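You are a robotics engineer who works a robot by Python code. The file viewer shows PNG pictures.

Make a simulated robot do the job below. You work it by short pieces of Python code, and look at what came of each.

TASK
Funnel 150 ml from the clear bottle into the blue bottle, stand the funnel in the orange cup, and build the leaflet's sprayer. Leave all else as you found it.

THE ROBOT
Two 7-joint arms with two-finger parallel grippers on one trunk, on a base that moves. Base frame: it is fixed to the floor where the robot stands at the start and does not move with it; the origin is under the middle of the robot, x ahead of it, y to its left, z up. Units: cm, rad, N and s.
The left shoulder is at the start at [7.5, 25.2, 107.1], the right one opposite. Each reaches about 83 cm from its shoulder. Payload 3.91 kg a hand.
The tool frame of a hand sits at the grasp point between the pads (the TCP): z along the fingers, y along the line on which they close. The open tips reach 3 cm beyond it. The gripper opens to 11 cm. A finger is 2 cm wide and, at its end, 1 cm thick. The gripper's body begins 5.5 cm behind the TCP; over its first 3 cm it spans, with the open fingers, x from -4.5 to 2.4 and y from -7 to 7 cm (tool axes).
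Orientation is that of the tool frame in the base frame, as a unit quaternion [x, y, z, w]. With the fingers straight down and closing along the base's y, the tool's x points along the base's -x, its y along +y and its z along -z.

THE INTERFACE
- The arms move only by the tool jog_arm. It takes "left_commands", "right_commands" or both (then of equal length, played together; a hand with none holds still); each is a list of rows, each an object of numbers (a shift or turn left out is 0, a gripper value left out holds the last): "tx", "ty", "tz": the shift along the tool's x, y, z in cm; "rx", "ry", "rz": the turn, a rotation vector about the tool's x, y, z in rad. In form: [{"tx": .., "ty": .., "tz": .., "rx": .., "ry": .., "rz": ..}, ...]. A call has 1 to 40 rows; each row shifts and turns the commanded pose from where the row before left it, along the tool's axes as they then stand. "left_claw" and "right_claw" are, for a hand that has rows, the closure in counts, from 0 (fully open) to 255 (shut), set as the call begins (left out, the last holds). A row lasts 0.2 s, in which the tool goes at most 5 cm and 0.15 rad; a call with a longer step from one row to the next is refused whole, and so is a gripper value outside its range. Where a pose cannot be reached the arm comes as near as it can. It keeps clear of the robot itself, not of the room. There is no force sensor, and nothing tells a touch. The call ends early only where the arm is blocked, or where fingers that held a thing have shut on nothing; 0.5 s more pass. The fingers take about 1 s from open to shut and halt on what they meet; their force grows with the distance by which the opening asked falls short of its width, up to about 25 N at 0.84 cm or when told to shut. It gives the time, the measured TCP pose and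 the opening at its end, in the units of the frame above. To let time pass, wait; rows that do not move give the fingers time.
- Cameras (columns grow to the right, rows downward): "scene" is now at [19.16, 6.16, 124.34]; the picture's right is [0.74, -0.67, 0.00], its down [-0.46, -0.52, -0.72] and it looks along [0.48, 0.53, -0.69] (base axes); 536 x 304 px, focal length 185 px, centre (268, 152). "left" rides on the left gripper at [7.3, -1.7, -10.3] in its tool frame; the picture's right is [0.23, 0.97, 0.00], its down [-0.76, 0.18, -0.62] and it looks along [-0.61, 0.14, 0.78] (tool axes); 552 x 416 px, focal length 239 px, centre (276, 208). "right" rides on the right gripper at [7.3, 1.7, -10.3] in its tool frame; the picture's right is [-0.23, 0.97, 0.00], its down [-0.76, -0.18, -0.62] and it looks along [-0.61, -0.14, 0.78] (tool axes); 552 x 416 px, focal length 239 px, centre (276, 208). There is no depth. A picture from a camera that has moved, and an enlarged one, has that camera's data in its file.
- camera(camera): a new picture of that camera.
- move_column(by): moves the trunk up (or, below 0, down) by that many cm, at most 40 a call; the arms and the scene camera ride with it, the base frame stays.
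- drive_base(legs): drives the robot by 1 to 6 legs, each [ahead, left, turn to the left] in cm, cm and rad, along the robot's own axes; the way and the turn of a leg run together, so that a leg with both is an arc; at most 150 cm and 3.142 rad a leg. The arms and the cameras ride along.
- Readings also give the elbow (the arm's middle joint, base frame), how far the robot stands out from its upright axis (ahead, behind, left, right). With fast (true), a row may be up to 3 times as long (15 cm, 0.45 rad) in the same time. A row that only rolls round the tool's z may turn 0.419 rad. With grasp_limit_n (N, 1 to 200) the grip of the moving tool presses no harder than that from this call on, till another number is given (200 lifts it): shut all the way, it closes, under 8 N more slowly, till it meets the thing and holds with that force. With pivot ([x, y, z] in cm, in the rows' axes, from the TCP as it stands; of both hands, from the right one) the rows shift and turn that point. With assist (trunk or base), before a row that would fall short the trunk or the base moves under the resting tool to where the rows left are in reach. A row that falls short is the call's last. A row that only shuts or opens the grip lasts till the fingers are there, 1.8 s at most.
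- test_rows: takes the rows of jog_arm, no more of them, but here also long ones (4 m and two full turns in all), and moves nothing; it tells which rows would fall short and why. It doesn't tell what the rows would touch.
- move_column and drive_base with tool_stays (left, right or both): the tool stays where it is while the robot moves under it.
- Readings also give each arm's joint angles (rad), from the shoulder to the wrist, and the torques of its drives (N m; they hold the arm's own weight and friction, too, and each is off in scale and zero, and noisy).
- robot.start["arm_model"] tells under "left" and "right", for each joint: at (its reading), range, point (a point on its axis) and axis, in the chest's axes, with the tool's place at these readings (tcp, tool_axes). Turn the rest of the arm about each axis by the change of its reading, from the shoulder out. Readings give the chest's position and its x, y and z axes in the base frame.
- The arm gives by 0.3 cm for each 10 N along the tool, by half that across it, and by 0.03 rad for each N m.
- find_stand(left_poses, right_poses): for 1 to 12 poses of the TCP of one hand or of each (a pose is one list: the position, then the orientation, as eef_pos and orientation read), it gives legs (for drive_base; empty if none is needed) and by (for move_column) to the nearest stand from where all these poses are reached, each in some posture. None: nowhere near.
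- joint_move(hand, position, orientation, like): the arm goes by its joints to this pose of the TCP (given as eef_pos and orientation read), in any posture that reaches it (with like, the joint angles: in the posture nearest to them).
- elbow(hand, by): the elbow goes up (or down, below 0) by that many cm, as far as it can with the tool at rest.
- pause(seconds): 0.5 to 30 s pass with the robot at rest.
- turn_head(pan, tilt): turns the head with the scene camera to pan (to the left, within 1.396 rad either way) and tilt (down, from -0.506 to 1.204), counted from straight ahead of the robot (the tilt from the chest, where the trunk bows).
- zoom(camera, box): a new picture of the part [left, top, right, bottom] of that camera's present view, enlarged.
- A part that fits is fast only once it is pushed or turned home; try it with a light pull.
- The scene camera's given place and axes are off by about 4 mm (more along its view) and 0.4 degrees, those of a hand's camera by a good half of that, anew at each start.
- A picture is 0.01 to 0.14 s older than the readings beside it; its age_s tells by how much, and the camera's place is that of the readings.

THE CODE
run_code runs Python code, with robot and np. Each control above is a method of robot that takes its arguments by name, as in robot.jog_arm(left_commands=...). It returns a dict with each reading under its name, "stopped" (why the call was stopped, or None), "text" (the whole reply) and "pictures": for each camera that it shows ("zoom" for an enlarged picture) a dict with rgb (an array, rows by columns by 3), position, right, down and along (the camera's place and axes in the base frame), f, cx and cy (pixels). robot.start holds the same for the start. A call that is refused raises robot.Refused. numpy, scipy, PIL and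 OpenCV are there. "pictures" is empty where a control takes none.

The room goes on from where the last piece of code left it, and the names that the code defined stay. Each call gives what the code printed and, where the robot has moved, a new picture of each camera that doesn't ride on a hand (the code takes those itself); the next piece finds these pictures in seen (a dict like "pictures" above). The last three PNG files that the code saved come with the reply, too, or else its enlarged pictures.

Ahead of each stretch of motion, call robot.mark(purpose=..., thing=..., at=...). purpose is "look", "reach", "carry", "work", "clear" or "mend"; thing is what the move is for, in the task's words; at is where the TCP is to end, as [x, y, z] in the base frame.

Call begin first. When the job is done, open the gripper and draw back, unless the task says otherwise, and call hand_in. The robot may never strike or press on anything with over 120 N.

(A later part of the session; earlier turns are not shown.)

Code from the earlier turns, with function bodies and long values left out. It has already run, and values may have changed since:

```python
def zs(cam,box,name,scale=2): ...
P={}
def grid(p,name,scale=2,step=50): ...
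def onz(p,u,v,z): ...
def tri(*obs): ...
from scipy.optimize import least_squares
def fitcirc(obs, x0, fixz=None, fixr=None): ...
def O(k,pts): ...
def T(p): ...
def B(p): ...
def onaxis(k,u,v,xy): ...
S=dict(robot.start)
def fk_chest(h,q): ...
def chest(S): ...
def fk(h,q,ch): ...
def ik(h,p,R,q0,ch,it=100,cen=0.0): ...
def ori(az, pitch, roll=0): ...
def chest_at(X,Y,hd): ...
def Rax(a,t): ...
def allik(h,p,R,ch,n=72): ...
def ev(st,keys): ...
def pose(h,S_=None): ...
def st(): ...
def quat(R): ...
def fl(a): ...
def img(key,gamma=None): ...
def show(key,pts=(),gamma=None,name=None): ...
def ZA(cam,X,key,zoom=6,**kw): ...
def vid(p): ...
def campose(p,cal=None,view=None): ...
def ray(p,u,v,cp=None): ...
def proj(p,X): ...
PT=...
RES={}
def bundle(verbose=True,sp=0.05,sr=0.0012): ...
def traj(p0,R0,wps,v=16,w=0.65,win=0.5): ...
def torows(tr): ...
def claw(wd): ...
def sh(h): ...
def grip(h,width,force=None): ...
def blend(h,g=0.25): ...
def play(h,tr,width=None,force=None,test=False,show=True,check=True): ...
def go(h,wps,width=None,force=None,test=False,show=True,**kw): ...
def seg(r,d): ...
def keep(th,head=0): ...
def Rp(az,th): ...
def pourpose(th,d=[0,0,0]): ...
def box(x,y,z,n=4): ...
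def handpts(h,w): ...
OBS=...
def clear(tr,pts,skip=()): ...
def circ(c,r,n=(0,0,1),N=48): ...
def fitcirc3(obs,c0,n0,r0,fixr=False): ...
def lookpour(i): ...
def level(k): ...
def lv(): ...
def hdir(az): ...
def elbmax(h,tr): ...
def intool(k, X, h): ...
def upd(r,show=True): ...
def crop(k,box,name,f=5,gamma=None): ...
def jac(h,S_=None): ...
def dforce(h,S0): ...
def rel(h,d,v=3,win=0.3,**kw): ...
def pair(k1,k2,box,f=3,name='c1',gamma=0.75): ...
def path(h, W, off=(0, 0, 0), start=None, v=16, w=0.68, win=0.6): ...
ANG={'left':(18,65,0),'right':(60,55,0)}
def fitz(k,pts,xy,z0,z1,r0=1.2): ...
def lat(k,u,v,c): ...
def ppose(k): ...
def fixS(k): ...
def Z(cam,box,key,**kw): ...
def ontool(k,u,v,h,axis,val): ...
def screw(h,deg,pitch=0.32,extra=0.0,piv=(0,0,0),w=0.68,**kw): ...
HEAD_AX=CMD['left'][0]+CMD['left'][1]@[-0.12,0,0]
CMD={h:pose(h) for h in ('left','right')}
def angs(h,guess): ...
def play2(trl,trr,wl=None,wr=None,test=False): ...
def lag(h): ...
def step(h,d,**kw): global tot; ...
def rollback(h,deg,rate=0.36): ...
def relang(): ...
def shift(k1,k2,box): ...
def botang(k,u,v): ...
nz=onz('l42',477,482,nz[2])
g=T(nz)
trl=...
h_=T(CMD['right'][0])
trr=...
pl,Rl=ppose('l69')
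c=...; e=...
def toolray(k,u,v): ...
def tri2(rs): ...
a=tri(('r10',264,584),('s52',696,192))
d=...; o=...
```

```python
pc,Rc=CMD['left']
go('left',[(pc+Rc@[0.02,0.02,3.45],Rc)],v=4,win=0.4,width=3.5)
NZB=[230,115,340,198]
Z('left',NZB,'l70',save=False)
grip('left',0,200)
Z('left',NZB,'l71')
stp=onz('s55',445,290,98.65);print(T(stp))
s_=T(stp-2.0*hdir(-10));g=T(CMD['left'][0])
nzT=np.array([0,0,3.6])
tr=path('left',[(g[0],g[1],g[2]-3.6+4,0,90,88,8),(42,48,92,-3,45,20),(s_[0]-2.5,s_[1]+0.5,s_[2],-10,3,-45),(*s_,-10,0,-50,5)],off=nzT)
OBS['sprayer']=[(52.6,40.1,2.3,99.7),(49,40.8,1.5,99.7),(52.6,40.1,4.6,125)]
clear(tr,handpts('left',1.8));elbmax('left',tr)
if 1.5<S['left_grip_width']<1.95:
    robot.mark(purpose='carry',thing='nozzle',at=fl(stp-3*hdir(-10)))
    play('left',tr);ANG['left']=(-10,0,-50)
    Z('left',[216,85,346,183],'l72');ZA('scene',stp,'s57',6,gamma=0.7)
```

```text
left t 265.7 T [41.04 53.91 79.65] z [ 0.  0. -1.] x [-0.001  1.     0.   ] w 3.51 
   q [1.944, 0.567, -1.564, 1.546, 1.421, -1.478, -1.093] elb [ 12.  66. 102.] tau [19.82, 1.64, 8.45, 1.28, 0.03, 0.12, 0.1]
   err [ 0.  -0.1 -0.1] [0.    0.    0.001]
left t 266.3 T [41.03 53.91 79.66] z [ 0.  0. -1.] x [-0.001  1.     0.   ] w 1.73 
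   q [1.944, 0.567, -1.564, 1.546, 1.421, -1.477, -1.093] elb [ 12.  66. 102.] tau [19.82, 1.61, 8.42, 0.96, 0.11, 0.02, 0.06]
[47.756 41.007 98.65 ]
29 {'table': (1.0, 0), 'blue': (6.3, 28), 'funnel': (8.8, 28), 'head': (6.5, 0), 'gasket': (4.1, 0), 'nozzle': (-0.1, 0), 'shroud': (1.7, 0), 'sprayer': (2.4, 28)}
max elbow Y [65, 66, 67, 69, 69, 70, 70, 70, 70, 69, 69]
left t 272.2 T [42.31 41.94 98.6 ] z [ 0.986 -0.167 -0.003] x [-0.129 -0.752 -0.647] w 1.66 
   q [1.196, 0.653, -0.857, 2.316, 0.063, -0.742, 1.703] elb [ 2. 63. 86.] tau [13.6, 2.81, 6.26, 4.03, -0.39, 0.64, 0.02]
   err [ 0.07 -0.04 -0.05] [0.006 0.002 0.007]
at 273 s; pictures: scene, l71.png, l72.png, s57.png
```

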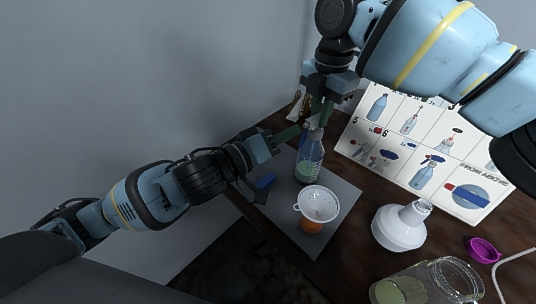

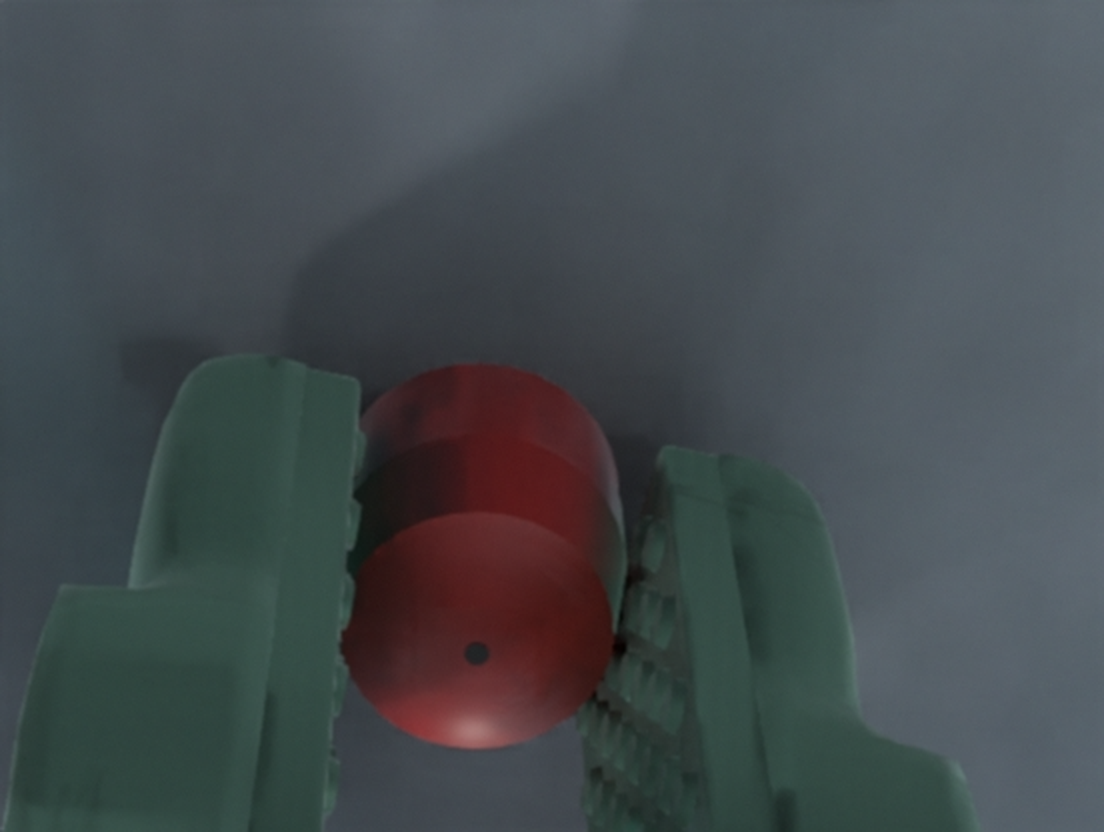

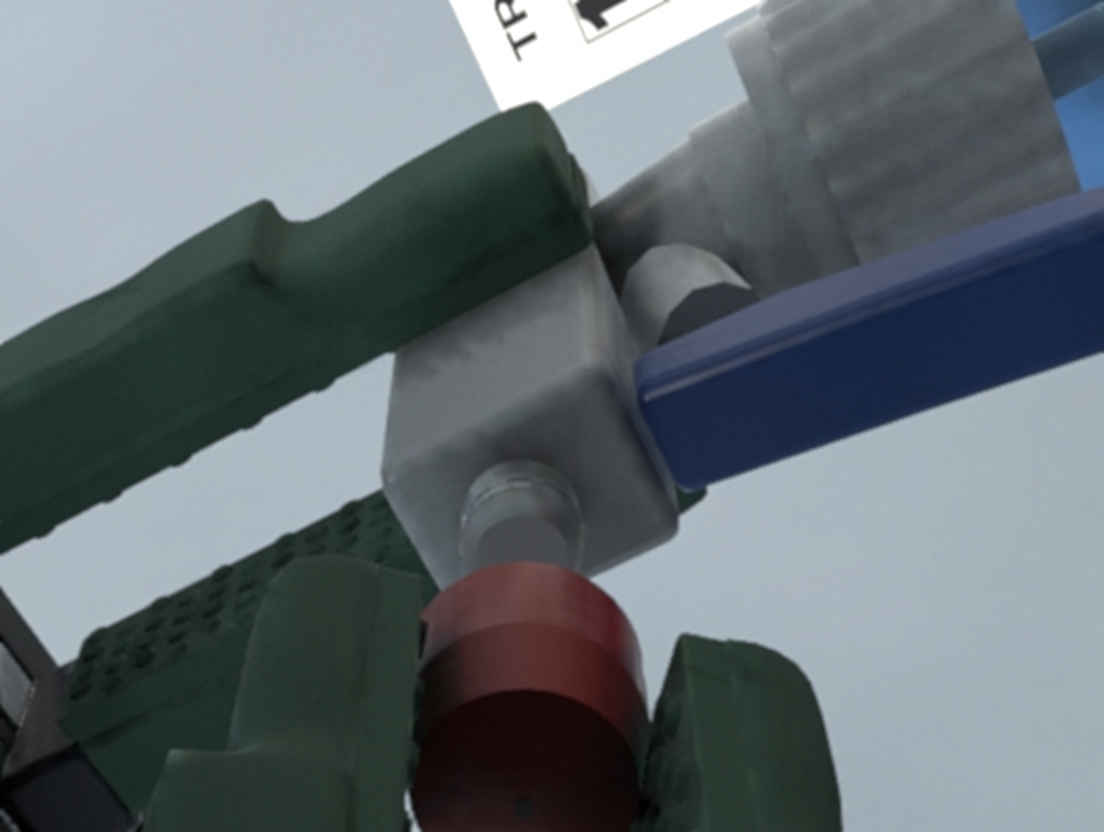

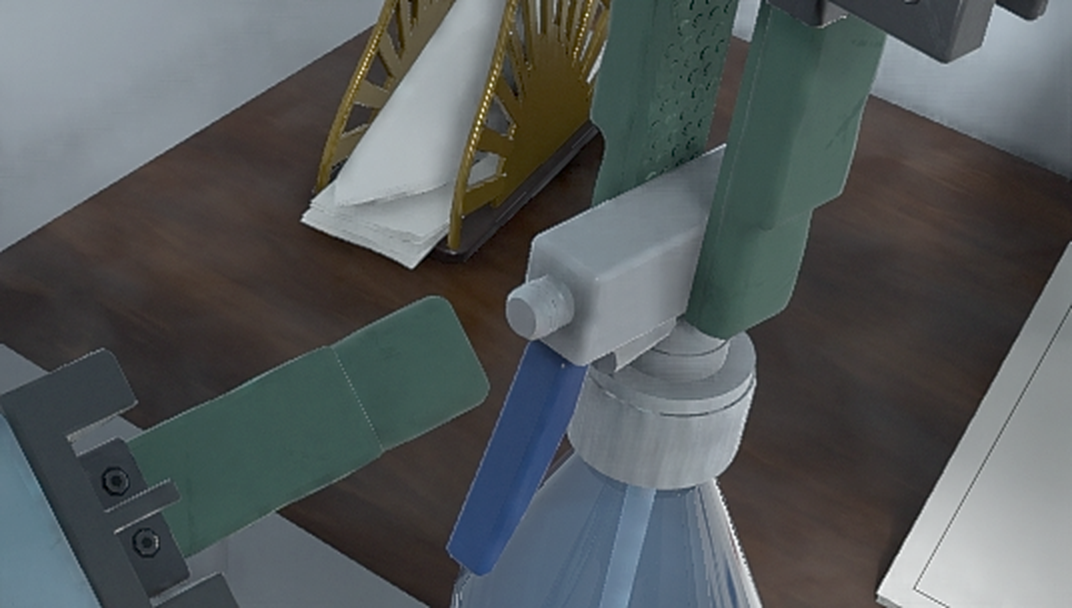

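```python
def fitT(k,pts,r,z0):
    rs=[toolray(k,u,v) for u,v in pts]
    def res(x): return [np.linalg.norm((o+d*(x[2]-o[2])/d[2])[:2]-x[:2])-r for o,d in rs]
    s=least_squares(res,[0,0,z0]);return s.x.round(3),np.abs(s.fun).max().round(3)
print('l71 top',fitT('l71',[(380,548),(430,519),(480,512),(540,526),(590,569),(613,635),(580,712),(530,741),(470,749),(410,733),(360,690),(342,640)],0.8,2),ontool('l71',476,654,'left',2,1.7))
print('l71 base',fitT('l71',[(365,415),(410,378),(475,363),(540,377),(595,420),(619,490)],0.9,3.6))
print('l72 base',fitT('l72',[(425,610),(470,574),(525,562),(580,573),(620,606),(641,660)],0.9,3.6),ontool('l72',524,809,'left',2,1.7))
for z in (5.4,5.6,5.8): print('stub',ontool('l72',522,560.5,'left',2,z),'face',ontool('l72',529.5,501,'left',2,z+0.92),[ontool('l72',*uv,'left',2,z+0.97) for uv in [(381,472),(594,366),(678,530)]])
for n,uv,y in [('tipA',(432,294),-1.6),('tipB',(489,398),-1.6),('stepA',(328,346),-2.3),('stepB',(384,452),-2.3),('rootA',(131,437),-2.3),('rootB',(188,558),-2.3),('stub',(521,318),0),('faceTL',(533,237),None),('faceBR',(581,367),None)]:
    if y is None: print(n,ontool('s57',*uv,'left',1,0))
    else: print(n,ontool('s57',*uv,'left',1,y))
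print('axis mismatch',ppose('l72')[1].T@pose('right')[1][:,0])
```

```text
l71 top (array([ 0.07 , -0.015,  1.925]), np.float64(0.019)) [ 0.08 -0.03  1.7 ]
l71 base (array([ 0.081, -0.014,  3.613]), np.float64(0.006))
l72 base (array([-0.034,  0.023,  3.882]), np.float64(0.007)) [ 0.08 -0.01  1.7 ]
stub [ 0.15 -0.03  5.4 ] face [0.27 0.   6.32] [array([ 0.22, -1.28,  6.37]), array([1.51, 0.25, 6.37]), array([0.28, 1.32, 6.37])]
stub [ 0.06 -0.01  5.6 ] face [0.19 0.02 6.52] [array([ 0.13, -1.27,  6.57]), array([1.44, 0.28, 6.57]), array([0.2 , 1.35, 6.57])]
stub [-0.03  0.01  5.8 ] face [0.1  0.05 6.72] [array([ 0.05, -1.27,  6.77]), array([1.37, 0.3 , 6.77]), array([0.12, 1.39, 6.77])]
tipA [-1.12 -1.6   2.8 ]
tipB [ 0.98 -1.6   2.91]
stepA [-1.08 -2.3  -0.09]
stepB [ 0.95 -2.3  -0.04]
rootA [-1.15 -2.3  -4.23]
rootB [ 1.   -2.3  -4.29]
stub [-0.02  0.    5.56]
faceTL [-1.3   0.    6.66]
faceBR [1.32 0.   6.32]
axis mismatch [ 0.003 -0.011  1.   ]
at 273 s; pictures: none, as the robot has not moved
```

```python
def relT(h,d,v=2,win=0.3,**kw):
    p,R=CMD[h];return go(h,[(p+R@np.array(d,float),R)],v=v,win=win,**kw)
def FT(h,S0): return (pose(h)[1].T@B(dforce(h,S0))).round(1)
NB2=[216,105,346,203]
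robot.mark(purpose='work',thing='nozzle',at=fl(stp-2.7*hdir(-10)))
relT('left',[-0.02,0.01,2.1],v=3)
S0=dict(S);Z('left',NB2,'l73')
for i in range(4):
    relT('left',[0,0,0.25],v=1.25,win=0.2,show=False)
    F=FT('left',S0);print(i,F,dforce('right',S0),CMD['left'][1].T@(pose('left')[0]-CMD['left'][0]))
    if F[2]>2.0: break
Z('left',NB2,'l74');ZA('scene',stp,'s58',6,gamma=0.7)
```

```text
left t 274.1 T [44.3  41.6  98.62] z [ 0.985 -0.17  -0.004] x [-0.132 -0.751 -0.647] w 1.66 
   q [1.23, 0.599, -0.873, 2.248, 0.072, -0.733, 1.682] elb [ 3. 62. 86.] tau [14.29, 1.99, 6.39, 4.05, -0.38, 0.64, 0.03]
   err [-0.02 -0.04 -0.04] [0.006 0.003 0.003]
0 [0.6 0.8 0.9] [ 0.012 -0.373  0.447] [ 0.006 -0.051 -0.011]
1 [1.8 1.6 3. ] [-1.377  0.294 -0.192] [0.042 0.023 0.03 ]
at 276 s; pictures: scene, l73.png, l74.png, s58.png
```

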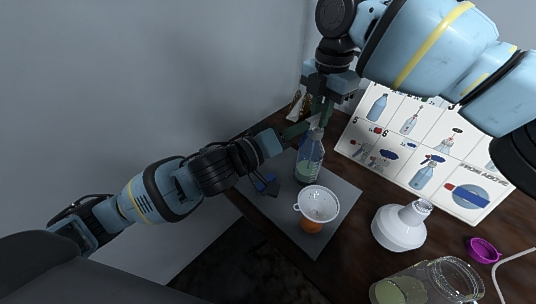

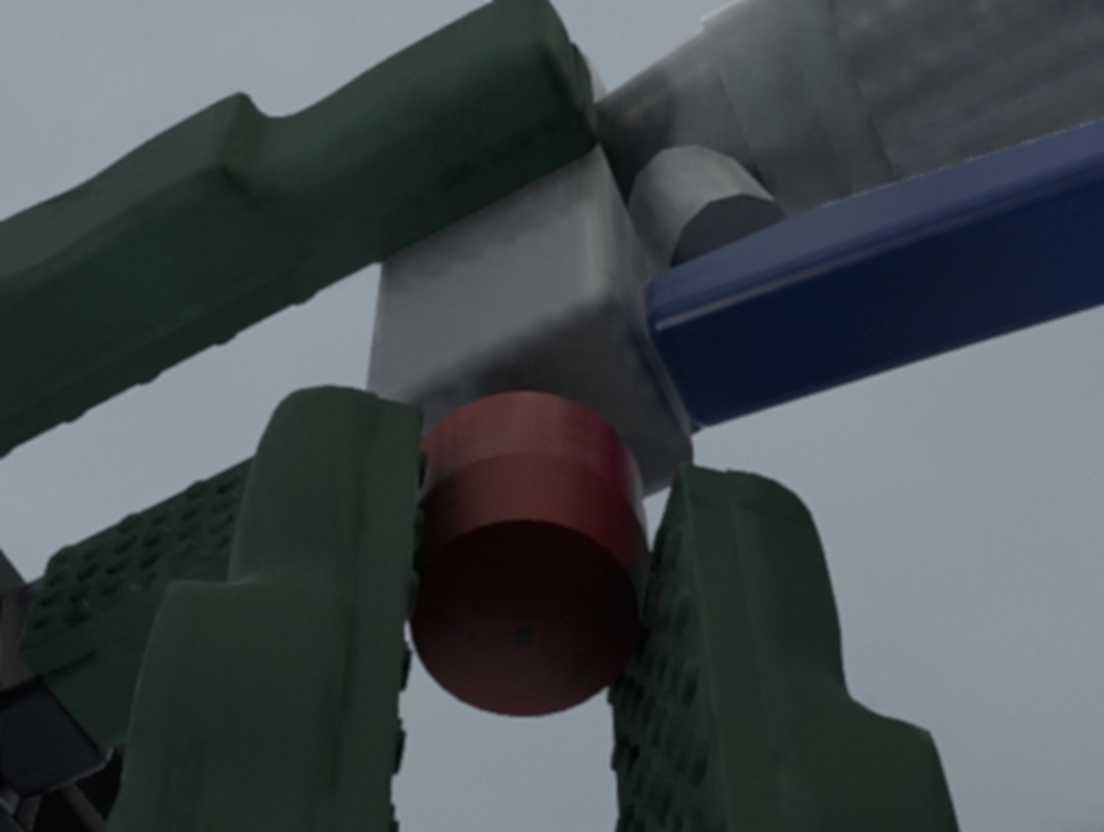

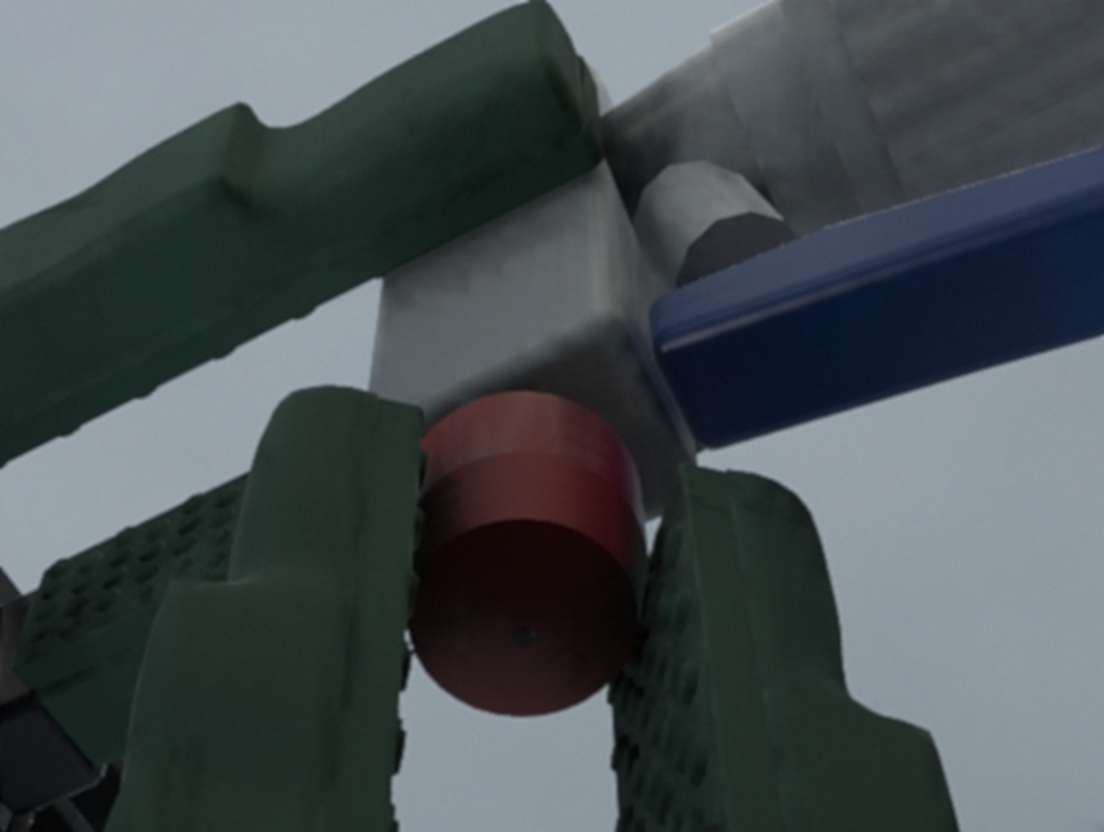

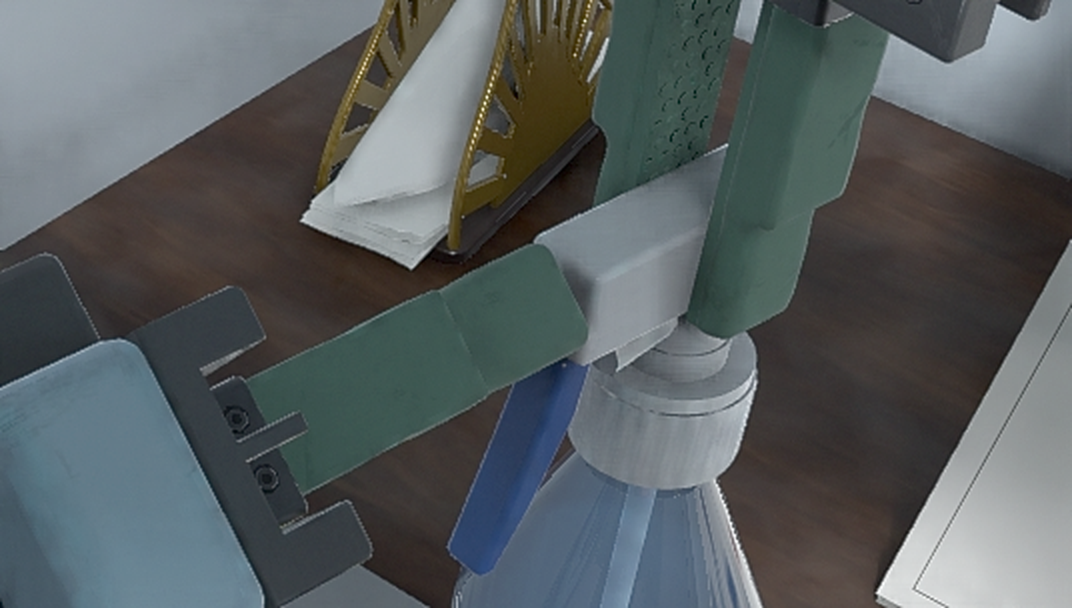

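```python
import inspect
print(pose('left'), pose('right'))
print(S['text'])
```

```text
(array([35.19, 49.96, 98.61]), array([[ 0.029, -0.025,  0.999],
       [-0.765,  0.643,  0.039],
       [-0.643, -0.766, -0.001]])) (array([ 43.05,  50.4 , 100.14]), array([[ 1.   ,  0.028, -0.002],
       [ 0.028, -1.   , -0.   ],
       [-0.002, -0.   , -1.   ]]))
time_s: 275.9
left_eef_pos: [35.19, 49.96, 98.61]
left_orientation: [-0.311, 0.635, -0.286, 0.646]
left_grip_width: 1.66
left_joint angles: [1.234, 0.588, -0.873, 2.234, 0.073, -0.724, 1.682]
left_joint torques: [12.6, 1.59, 5.8, 2.78, -0.14, 0.47, 0.09]
left_elbow: [-9.14, 61.52, 85.61]
right_eef_pos: [43.05, 50.4, 100.14]
right_orientation: [1.0, 0.014, -0.001, 0.0]
right_grip_width: 1.71
right_joint angles: [2.276, 0.063, -1.428, 1.031, 1.627, -1.78, -1.468]
right_joint torques: [18.36, -0.29, 6.39, -0.33, 0.46, 0.01, -0.04]
right_elbow: [44.03, 20.08, 112.75]
left joints allow a turn about the tool's z of: [6.283, -2.443]
trunk travel left (down, up): [-33.5, 17.9]
robot x, y, heading: [-2.57, 11.35, 0.715]
stands out: [66.4, 31.0, 49.4, 31.6]
chest position: [1.94, 15.48, 108.27]
chest axes: [[0.6421, 0.5595, -0.5241], [-0.657, 0.7539, -0.0001], [0.3951, 0.3444, 0.8516]]
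head pan, tilt: [0.251, 0.799]
at 276 s; pictures: none, as the robot has not moved
```

```python
tot=0
step('left',90,pitch=0.25,piv=(0.07,0,0))
Z('left',NB2,'l75');Z('right',None,'r75');Z('left',None,'l75f')
```

```text
90 tau7 0.03 q7 0.735 lag 0.13 w 1.71 1.66 F [6.481 1.237 0.644] dp [ 0.01  0.13 -0.06]
at 284 s; pictures: scene, l75.png, r75.png, l75f.png
```

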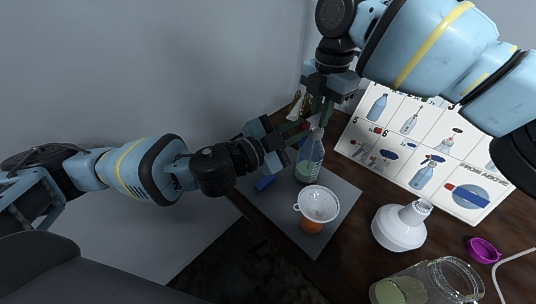

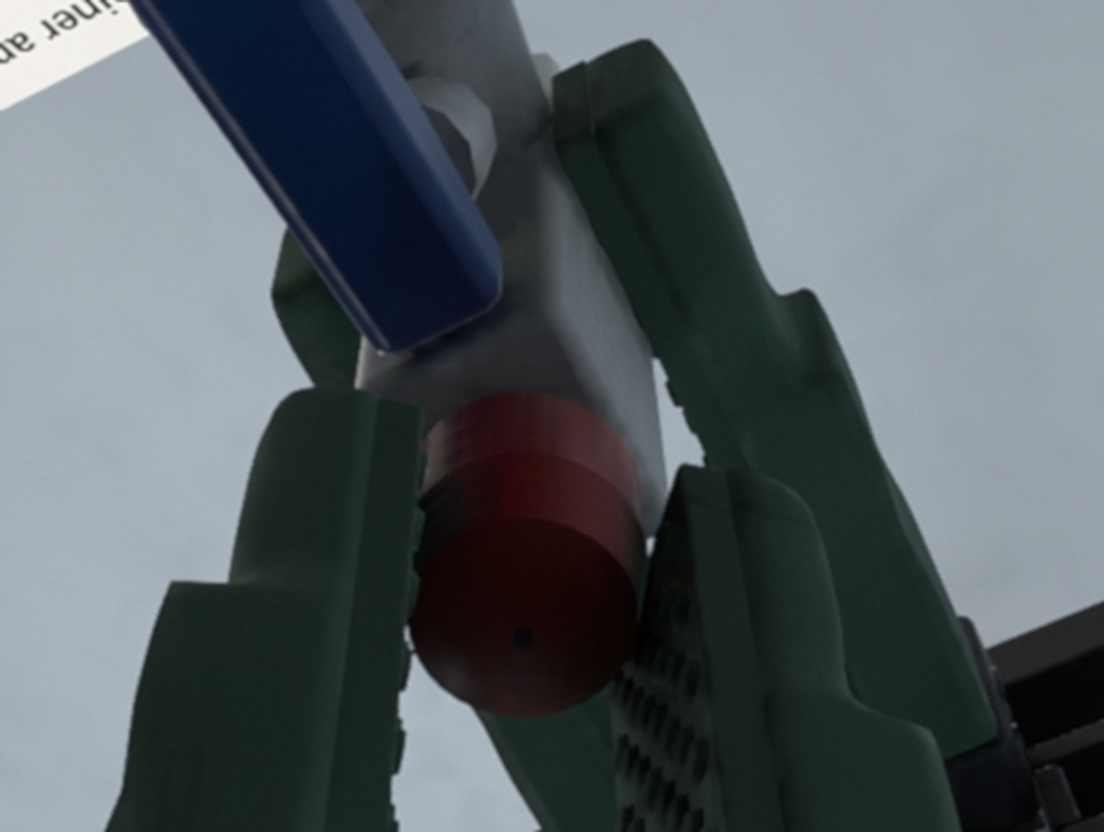

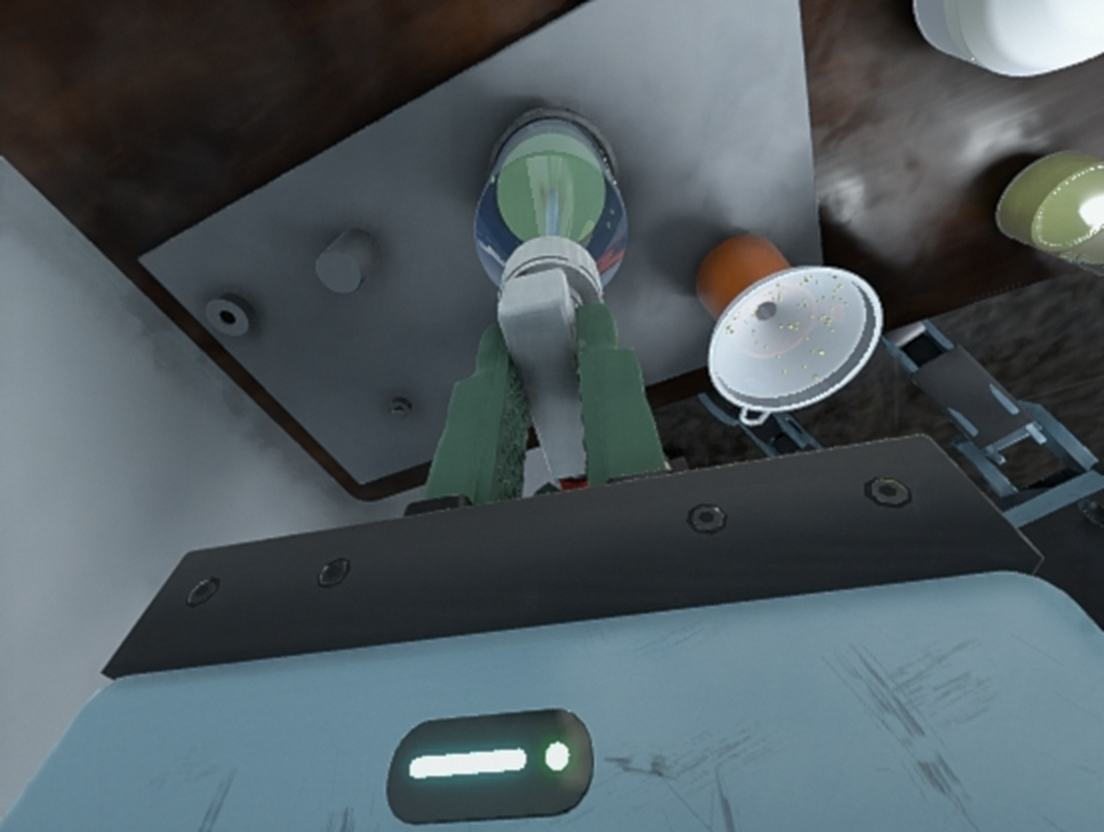

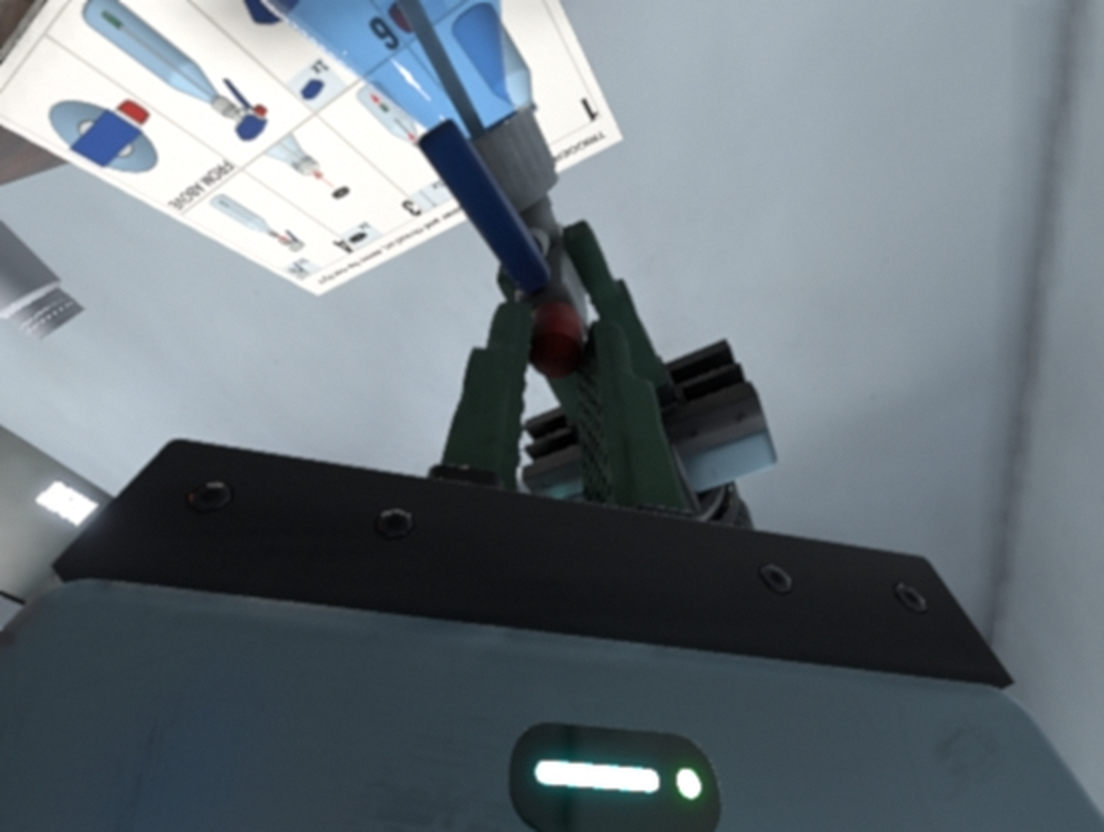

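```python
print(S['left_joint angles'],S['left_joint torques'],T(S['left_elbow']),S['left joints allow a turn about the tool\'s z of'] if 'left joints allow a turn about the tool\'s z of' in S else [k for k in S])
print('right F',dforce('right',S0))
show('l74') if 'show' in globals() else None
```

```text
[1.688, 0.756, -1.388, 2.232, -0.22, -0.756, 0.735] [15.32, 1.42, 7.69, 2.31, -0.34, 0.16, 0.03] [ 5.353 67.425 96.72 ] [4.887, -4.014]
right F [-0.736  0.626 -0.226]
at 284 s; pictures: l74.png
```

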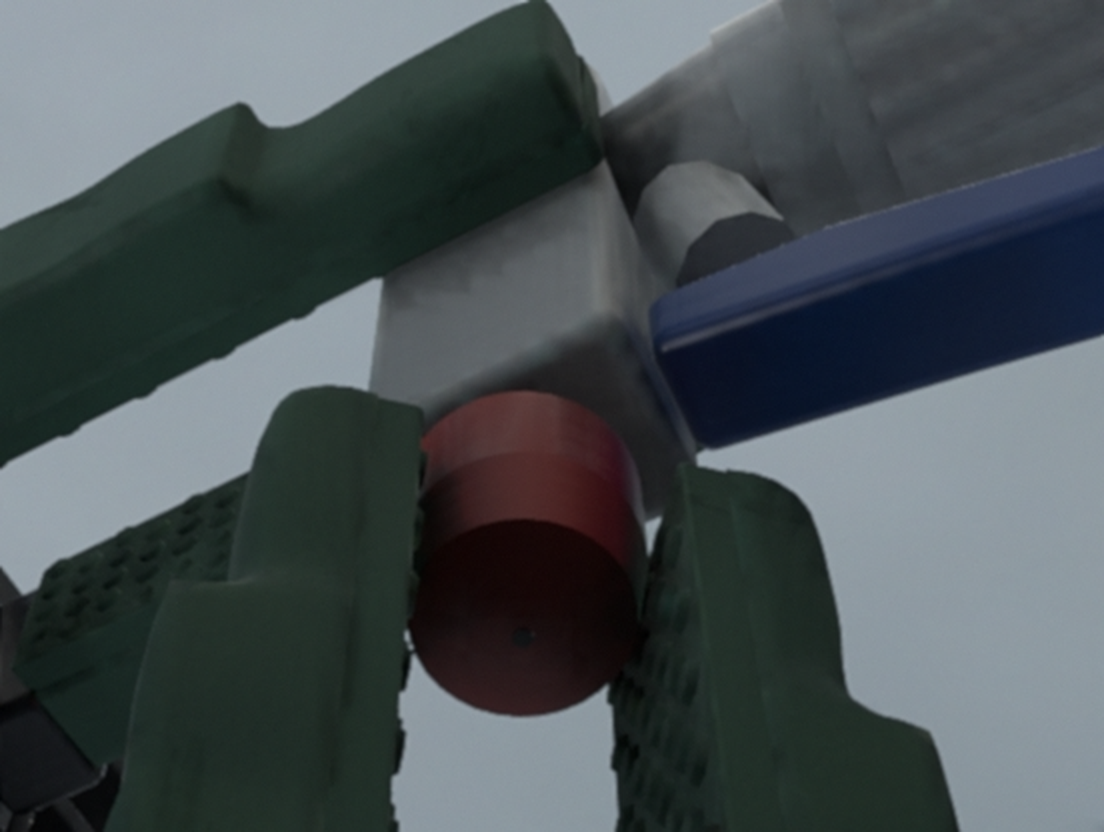

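```python
p,R=CMD['left']
elbmax('left',[(p,R@Rax([0,0,1],a)) for a in np.linspace(0,3.3,12)])
ch=chest(S)
for x in allik('left',p,R,ch,36): print(np.round(x[1],2) if np.ndim(x[1]) else x[1], np.round(x[0],2), np.round(x[2],1))
```

```text
max elbow Y [68, 68, 68, 68, 68]
[ 0.8  -0.09 -0.27  2.23  0.48 -0.99 -1.  ] 0.28 [ 5.9 39.7 75.9]
[ 0.85  0.05 -0.35  2.23  0.45 -0.92 -0.82] 0.28 [ 4.9 44.3 76.2]
[ 0.91  0.19 -0.45  2.23  0.39 -0.85 -0.63] 0.28 [ 4.2 48.9 77.3]
[ 0.99  0.33 -0.56  2.23  0.32 -0.8  -0.42] 0.28 [ 3.7 53.2 79.2]
[ 1.08  0.45 -0.68  2.23  0.23 -0.75 -0.2 ] 0.28 [ 3.5 57.2 81.8]
[ 1.2   0.56 -0.82  2.23  0.12 -0.72  0.04] 0.28 [ 3.6 60.8 85. ]
[ 1.34  0.65 -0.99  2.23 -0.   -0.71  0.28] 0.28 [ 3.9 63.7 88.7]
[ 1.52  0.72 -1.19  2.23 -0.12 -0.73  0.53] 0.28 [ 4.5 66.  92.8]
[ 1.71  0.76 -1.41  2.23 -0.23 -0.75  0.76] 0.28 [ 5.4 67.5 97.2]
[ 1.92  0.77 -1.65  2.23 -0.32 -0.8   0.98] 0.28 [  6.4  68.3 101.8]
[ 2.13  0.74 -1.87  2.23 -0.4  -0.85  1.19] 0.28 [  7.7  68.2 106.4]
[ 2.31  0.68 -2.08  2.23 -0.45 -0.92  1.38] 0.28 [  9.1  67.4 110.9]
[ 2.47  0.6  -2.26  2.23 -0.49 -0.99  1.56] 0.28 [ 10.6  65.7 115.1]
[ 2.47  0.6  -2.26  2.23  2.66  0.99 -1.59] 0.21 [ 10.6  65.7 115.1]
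[ 0.8  -0.09 -0.27  2.23 -2.66  0.99  2.14] 0.21 [ 5.9 39.7 75.9]
[ 2.31  0.68 -2.08  2.23  2.69  0.92 -1.76] 0.17 [  9.1  67.4 110.9]
[ 0.85  0.05 -0.35  2.23 -2.69  0.92  2.32] 0.17 [ 4.9 44.3 76.2]
[ 0.77 -0.24 -0.18  2.23  0.5  -1.07 -1.16] 0.16 [ 7.1 35.1 76.4]
[ 0.77 -0.24 -0.18  2.23 -2.64  1.07  1.98] 0.16 [ 7.1 35.1 76.4]
[ 2.59  0.49 -2.41  2.23 -0.5  -1.07  1.72] 0.15 [ 12.1  63.4 118.9]
[ 2.59  0.49 -2.41  2.23  2.64  1.07 -1.42] 0.15 [ 12.1  63.4 118.9]
[-1.01  2.4   1.27  2.23 -0.4  -0.85  1.19] 0.14 [  7.7  68.2 106.4]
[ 2.13  0.74 -1.87  2.23  2.75  0.85 -1.95] 0.12 [  7.7  68.2 106.4]
[-1.01  2.4   1.27  2.23  2.75  0.85 -1.95] 0.12 [  7.7  68.2 106.4]
[ 0.91  0.19 -0.45  2.23 -2.75  0.85  2.51] 0.11 [ 4.2 48.9 77.3]
[-0.83  2.46  1.06  2.23 -0.45 -0.92  1.38] 0.1 [  9.1  67.4 110.9]
[-0.83  2.46  1.06  2.23  2.69  0.92 -1.76] 0.1 [  9.1  67.4 110.9]
[ 1.92  0.77 -1.65  2.23  2.82  0.8  -2.16] 0.04 [  6.4  68.3 101.8]
[ 0.99  0.33 -0.56  2.23 -2.82  0.8   2.72] 0.04 [ 3.7 53.2 79.2]
[ 2.69  0.37 -2.54  2.23 -0.51 -1.15  1.88] 0.02 [ 13.7  60.3 122.2]
[ 2.69  0.37 -2.54  2.23  2.63  1.15 -1.26] 0.02 [ 13.7  60.3 122.2]
[-0.68  2.55  0.88  2.23 -0.49 -0.99  1.56] 0.02 [ 10.6  65.7 115.1]
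[-0.68  2.55  0.88  2.23  2.66  0.99 -1.59] 0.02 [ 10.6  65.7 115.1]
[ 0.75 -0.39 -0.1   2.23  0.51 -1.15 -1.32] 0.01 [ 8.4 30.7 77.7]
[ 0.75 -0.39 -0.1   2.23 -2.63  1.15  1.82] 0.01 [ 8.4 30.7 77.7]
at 284 s; pictures: none, as the robot has not moved
```

```python
step('left',140,pitch=0.25,extra=0.08,piv=(0.07,0,0))
print(S['left_joint angles'],S['left_joint torques'],T(S['left_elbow']),S['left joints allow a turn about the tool\'s z of'])
print('right F',dforce('right',S0))
Z('left',NB2,'l76');Z('left',None,'l76f')
```

```text
230 tau7 0.04 q7 -0.969 lag 0.16 w 1.71 1.66 F [15.972  2.682  0.64 ] dp [-0.06  0.06  0.09]
[2.386, 0.634, -2.175, 2.225, -0.475, -0.962, -0.969] [15.88, -0.73, 7.0, -1.32, -0.07, -0.42, 0.04] [ 10.33   66.457 112.84 ] [2.443, -6.283]
right F [-3.506  0.574  0.165]
at 292 s; pictures: scene, l76.png, l76f.png
```

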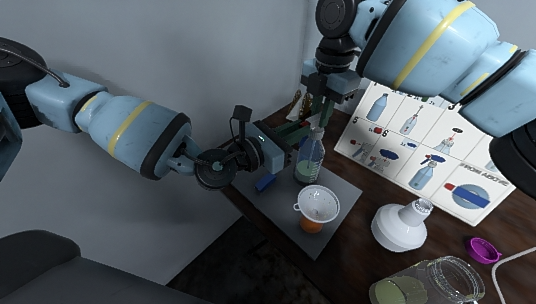

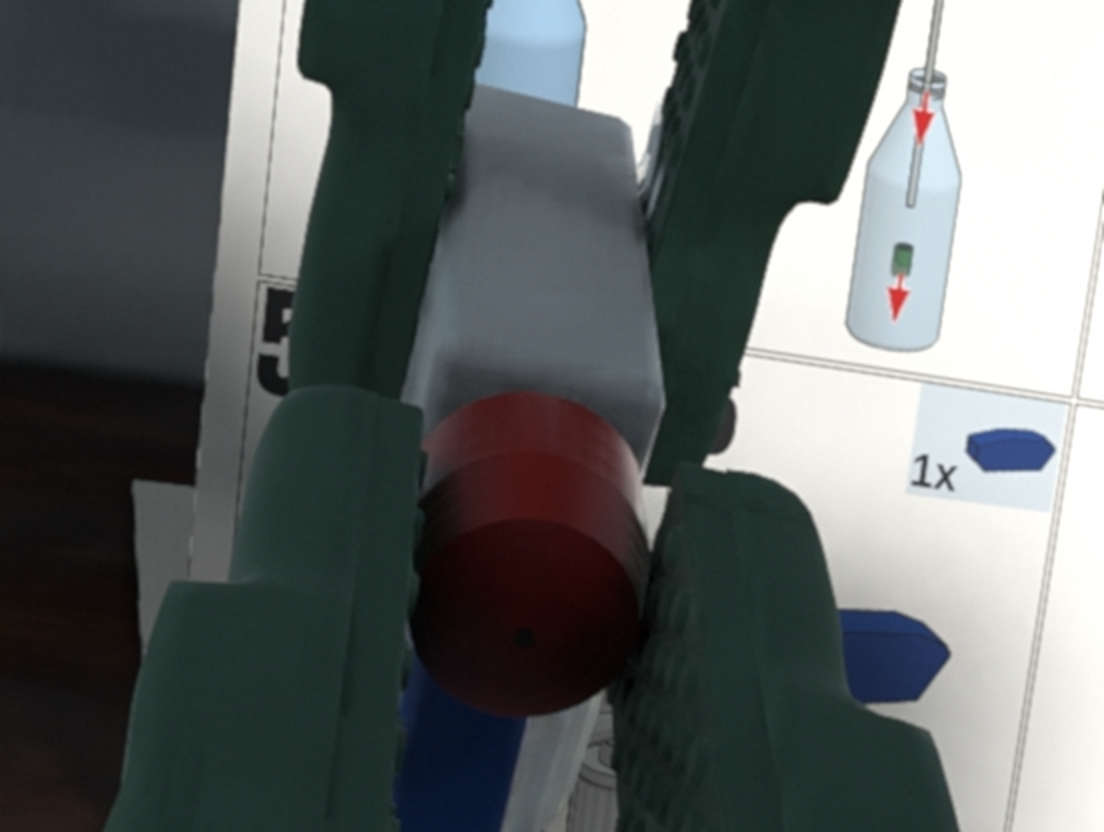

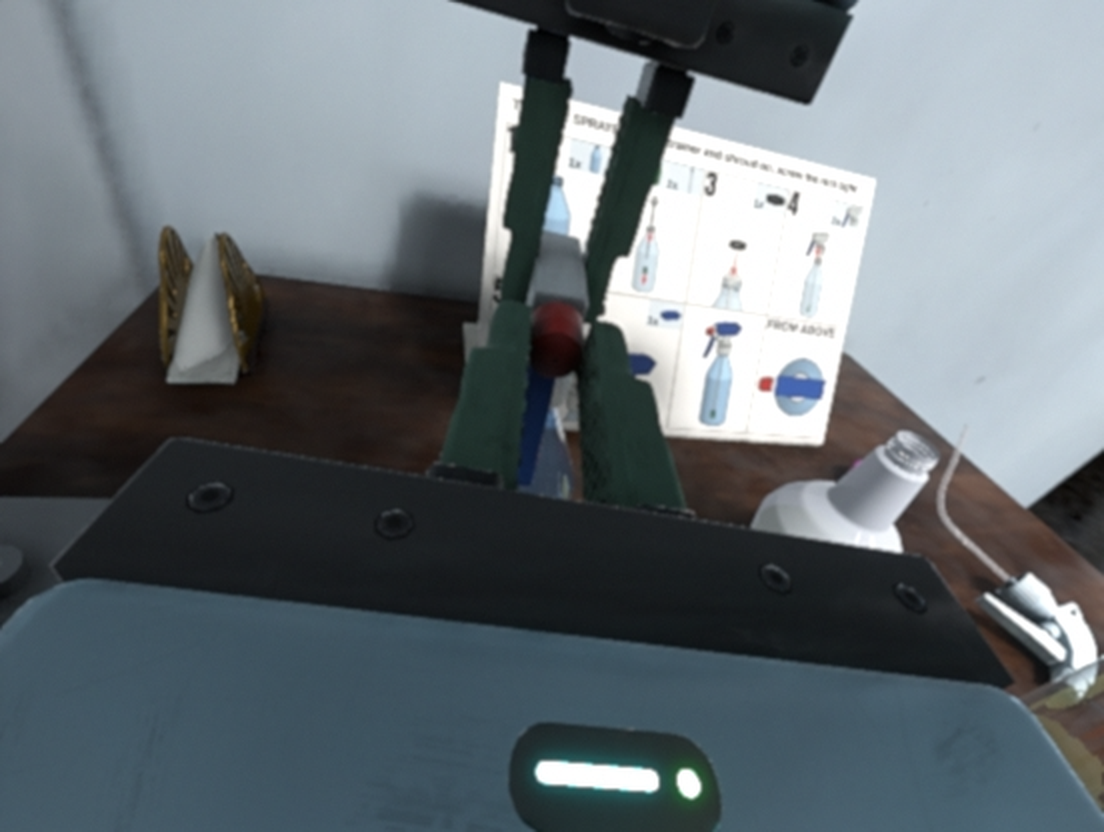

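```python
step('left',120,pitch=0.2,piv=(0.07,0,0))
print(S['left_joint angles'],S['left_joint torques'],T(S['left_elbow']),S['left joints allow a turn about the tool\'s z of'])
print('right F',dforce('right',S0))
Z('left',NB2,'l77');ZA('scene',B([48.5,40.9,98.6]),'s77',8)
```

```text
350 tau7 0.02 q7 -2.793 lag 0.21 w 1.71 1.66 F [14.468  3.828  0.659] dp [-0.02  0.07 -0.11]
[2.599, 0.471, -2.429, 2.224, -0.508, -1.086, -2.793] [15.67, -0.43, 5.39, -1.9, 0.07, -0.34, 0.02] [ 12.712  63.045 119.17 ] [0.349, -6.283]
right F [-2.9   -0.369  0.393]
at 300 s; pictures: scene, l77.png, s77.png
```

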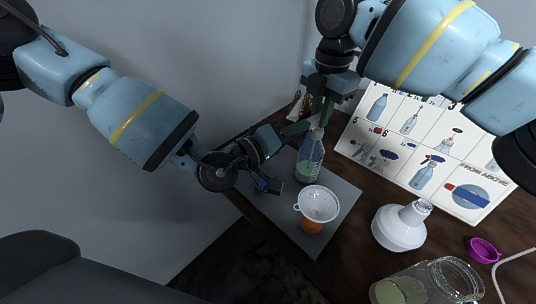

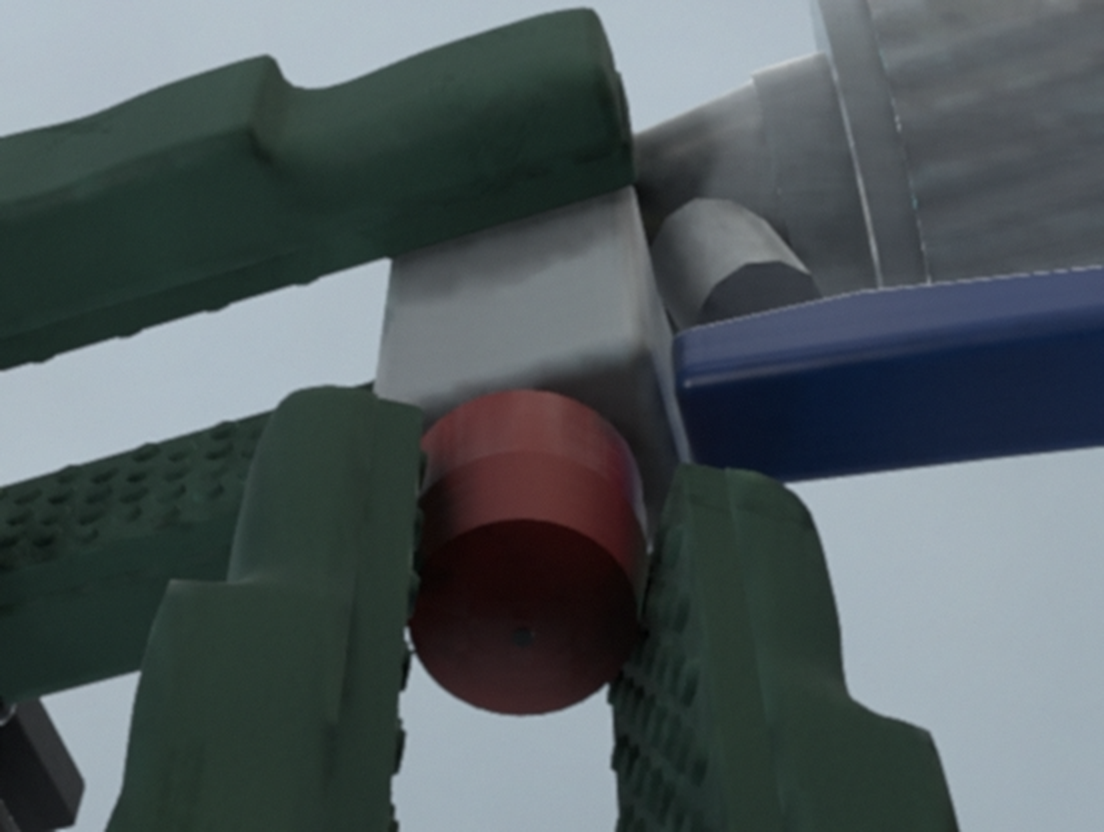

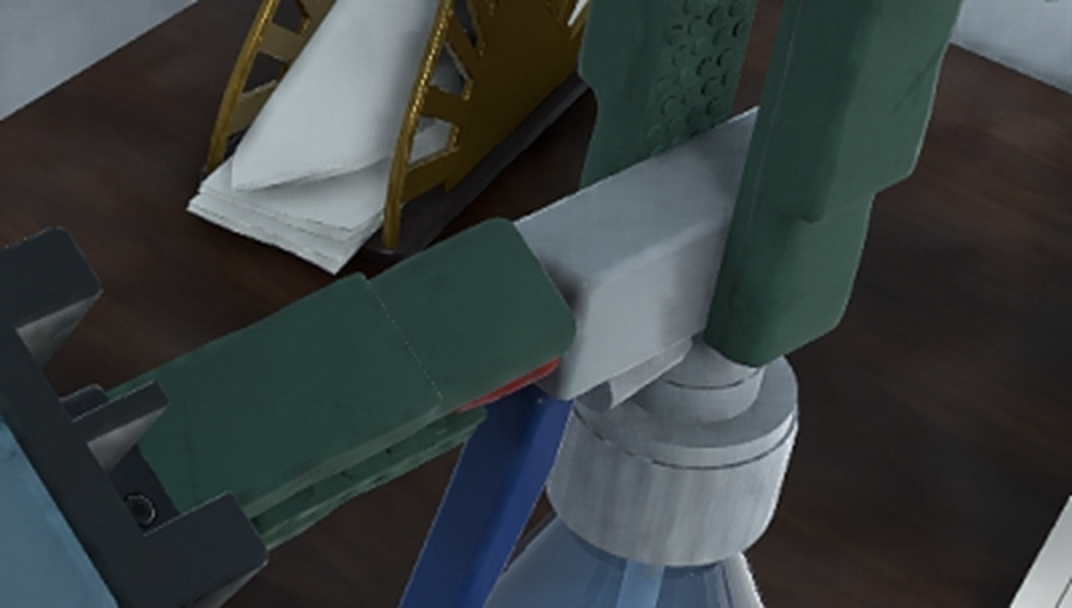

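```python
def onside(k,u,v,naz=-100,dist=0.9,h='left',c=(0.08,0,0)):
    p,R=pose(h,P[k]['S']); o,d=ray(k,u,v,campose(P[k],view={})); o=R.T@(o-p); d=R.T@d
    n=R.T@B([np.cos(np.radians(naz)),np.sin(np.radians(naz)),0]) if naz is not None else R.T@np.array([0,0,1.])
    t=(dist-(o-np.array(c))@n)/(d@n);X=o+t*d
    return X.round(2),round((R@(X-np.array(c)))[2],2)
for k,pts in (('l74',[(598,315),(480,382),(660,347)]),('l77',[(640,347),(490,385),(683,385)])):
    for u,v in pts[:2]: print(k,onside(k,u,v))
    print(k,onside(k,*pts[2],dist=0.6))
```

```text
l74 (array([1.46, 0.23, 4.1 ]), np.float64(-1.07))
l74 (array([ 0.83, -0.52,  3.91]), np.float64(-0.09))
l74 (array([1.45, 0.68, 3.79]), np.float64(-1.41))
l77 (array([1.42, 0.54, 3.77]), np.float64(-1.12))
l77 (array([ 0.86, -0.45,  3.84]), np.float64(0.01))
l77 (array([1.28, 0.89, 3.61]), np.float64(-1.36))
at 300 s; pictures: none, as the robot has not moved
```

```python
for u,v in [(683,385),(870,352),(1100,332)]: print(onside('l77',u,v,dist=0.6))
for u,v in [(780,482),(1100,447)]: print(onside('l77',u,v,dist=-0.6))
```

```text
(array([1.28, 0.89, 3.61]), np.float64(-1.36))
(array([1.94, 2.05, 3.32]), np.float64(-2.69))
(array([2.67, 3.31, 2.69]), np.float64(-4.15))
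(array([0.49, 1.93, 4.04]), np.float64(-1.86))
(array([1.63, 3.91, 3.31]), np.float64(-4.15))
at 300 s; pictures: none, as the robot has not moved
```

```python
grip('left',2.7)
print('right F',dforce('right',S0))
Z('left',NB2,'l78')
rollback('left',-330)
print(S['left_joint angles'],S['left_joint torques'],T(S['left_elbow']),S['left joints allow a turn about the tool\'s z of'])
print('right F',dforce('right',S0),T(pose('left')[0]-CMD['left'][0]))
Z('left',NB2,'l79');ZA('scene',B([48.5,40.9,98.6]),'s79',10)
```

```text
left t 303.9 T [45.21 41.52 98.43] z [ 0.985 -0.175 -0.003] x [-0.153 -0.851 -0.502] w 2.7 
   q [2.602, 0.466, -2.431, 2.218, -0.503, -1.08, -2.796] elb [ 13.  63. 120.] tau [16.61, -0.18, 6.86, -1.36, -0.36, -0.64, 0.11]
right F [-0.628  0.06   0.876]
[1.03, 0.379, -0.616, 2.22, 0.274, -0.773, 0.899] [12.91, 1.21, 4.57, 5.56, -0.21, 0.96, 0.03] [ 4.181 55.068 80.28 ] [6.109, -1.745]
right F [ 0.381 -0.903  0.666] [ 0.051  0.026 -0.195]
at 308 s; pictures: scene, l78.png, l79.png, s79.png
```

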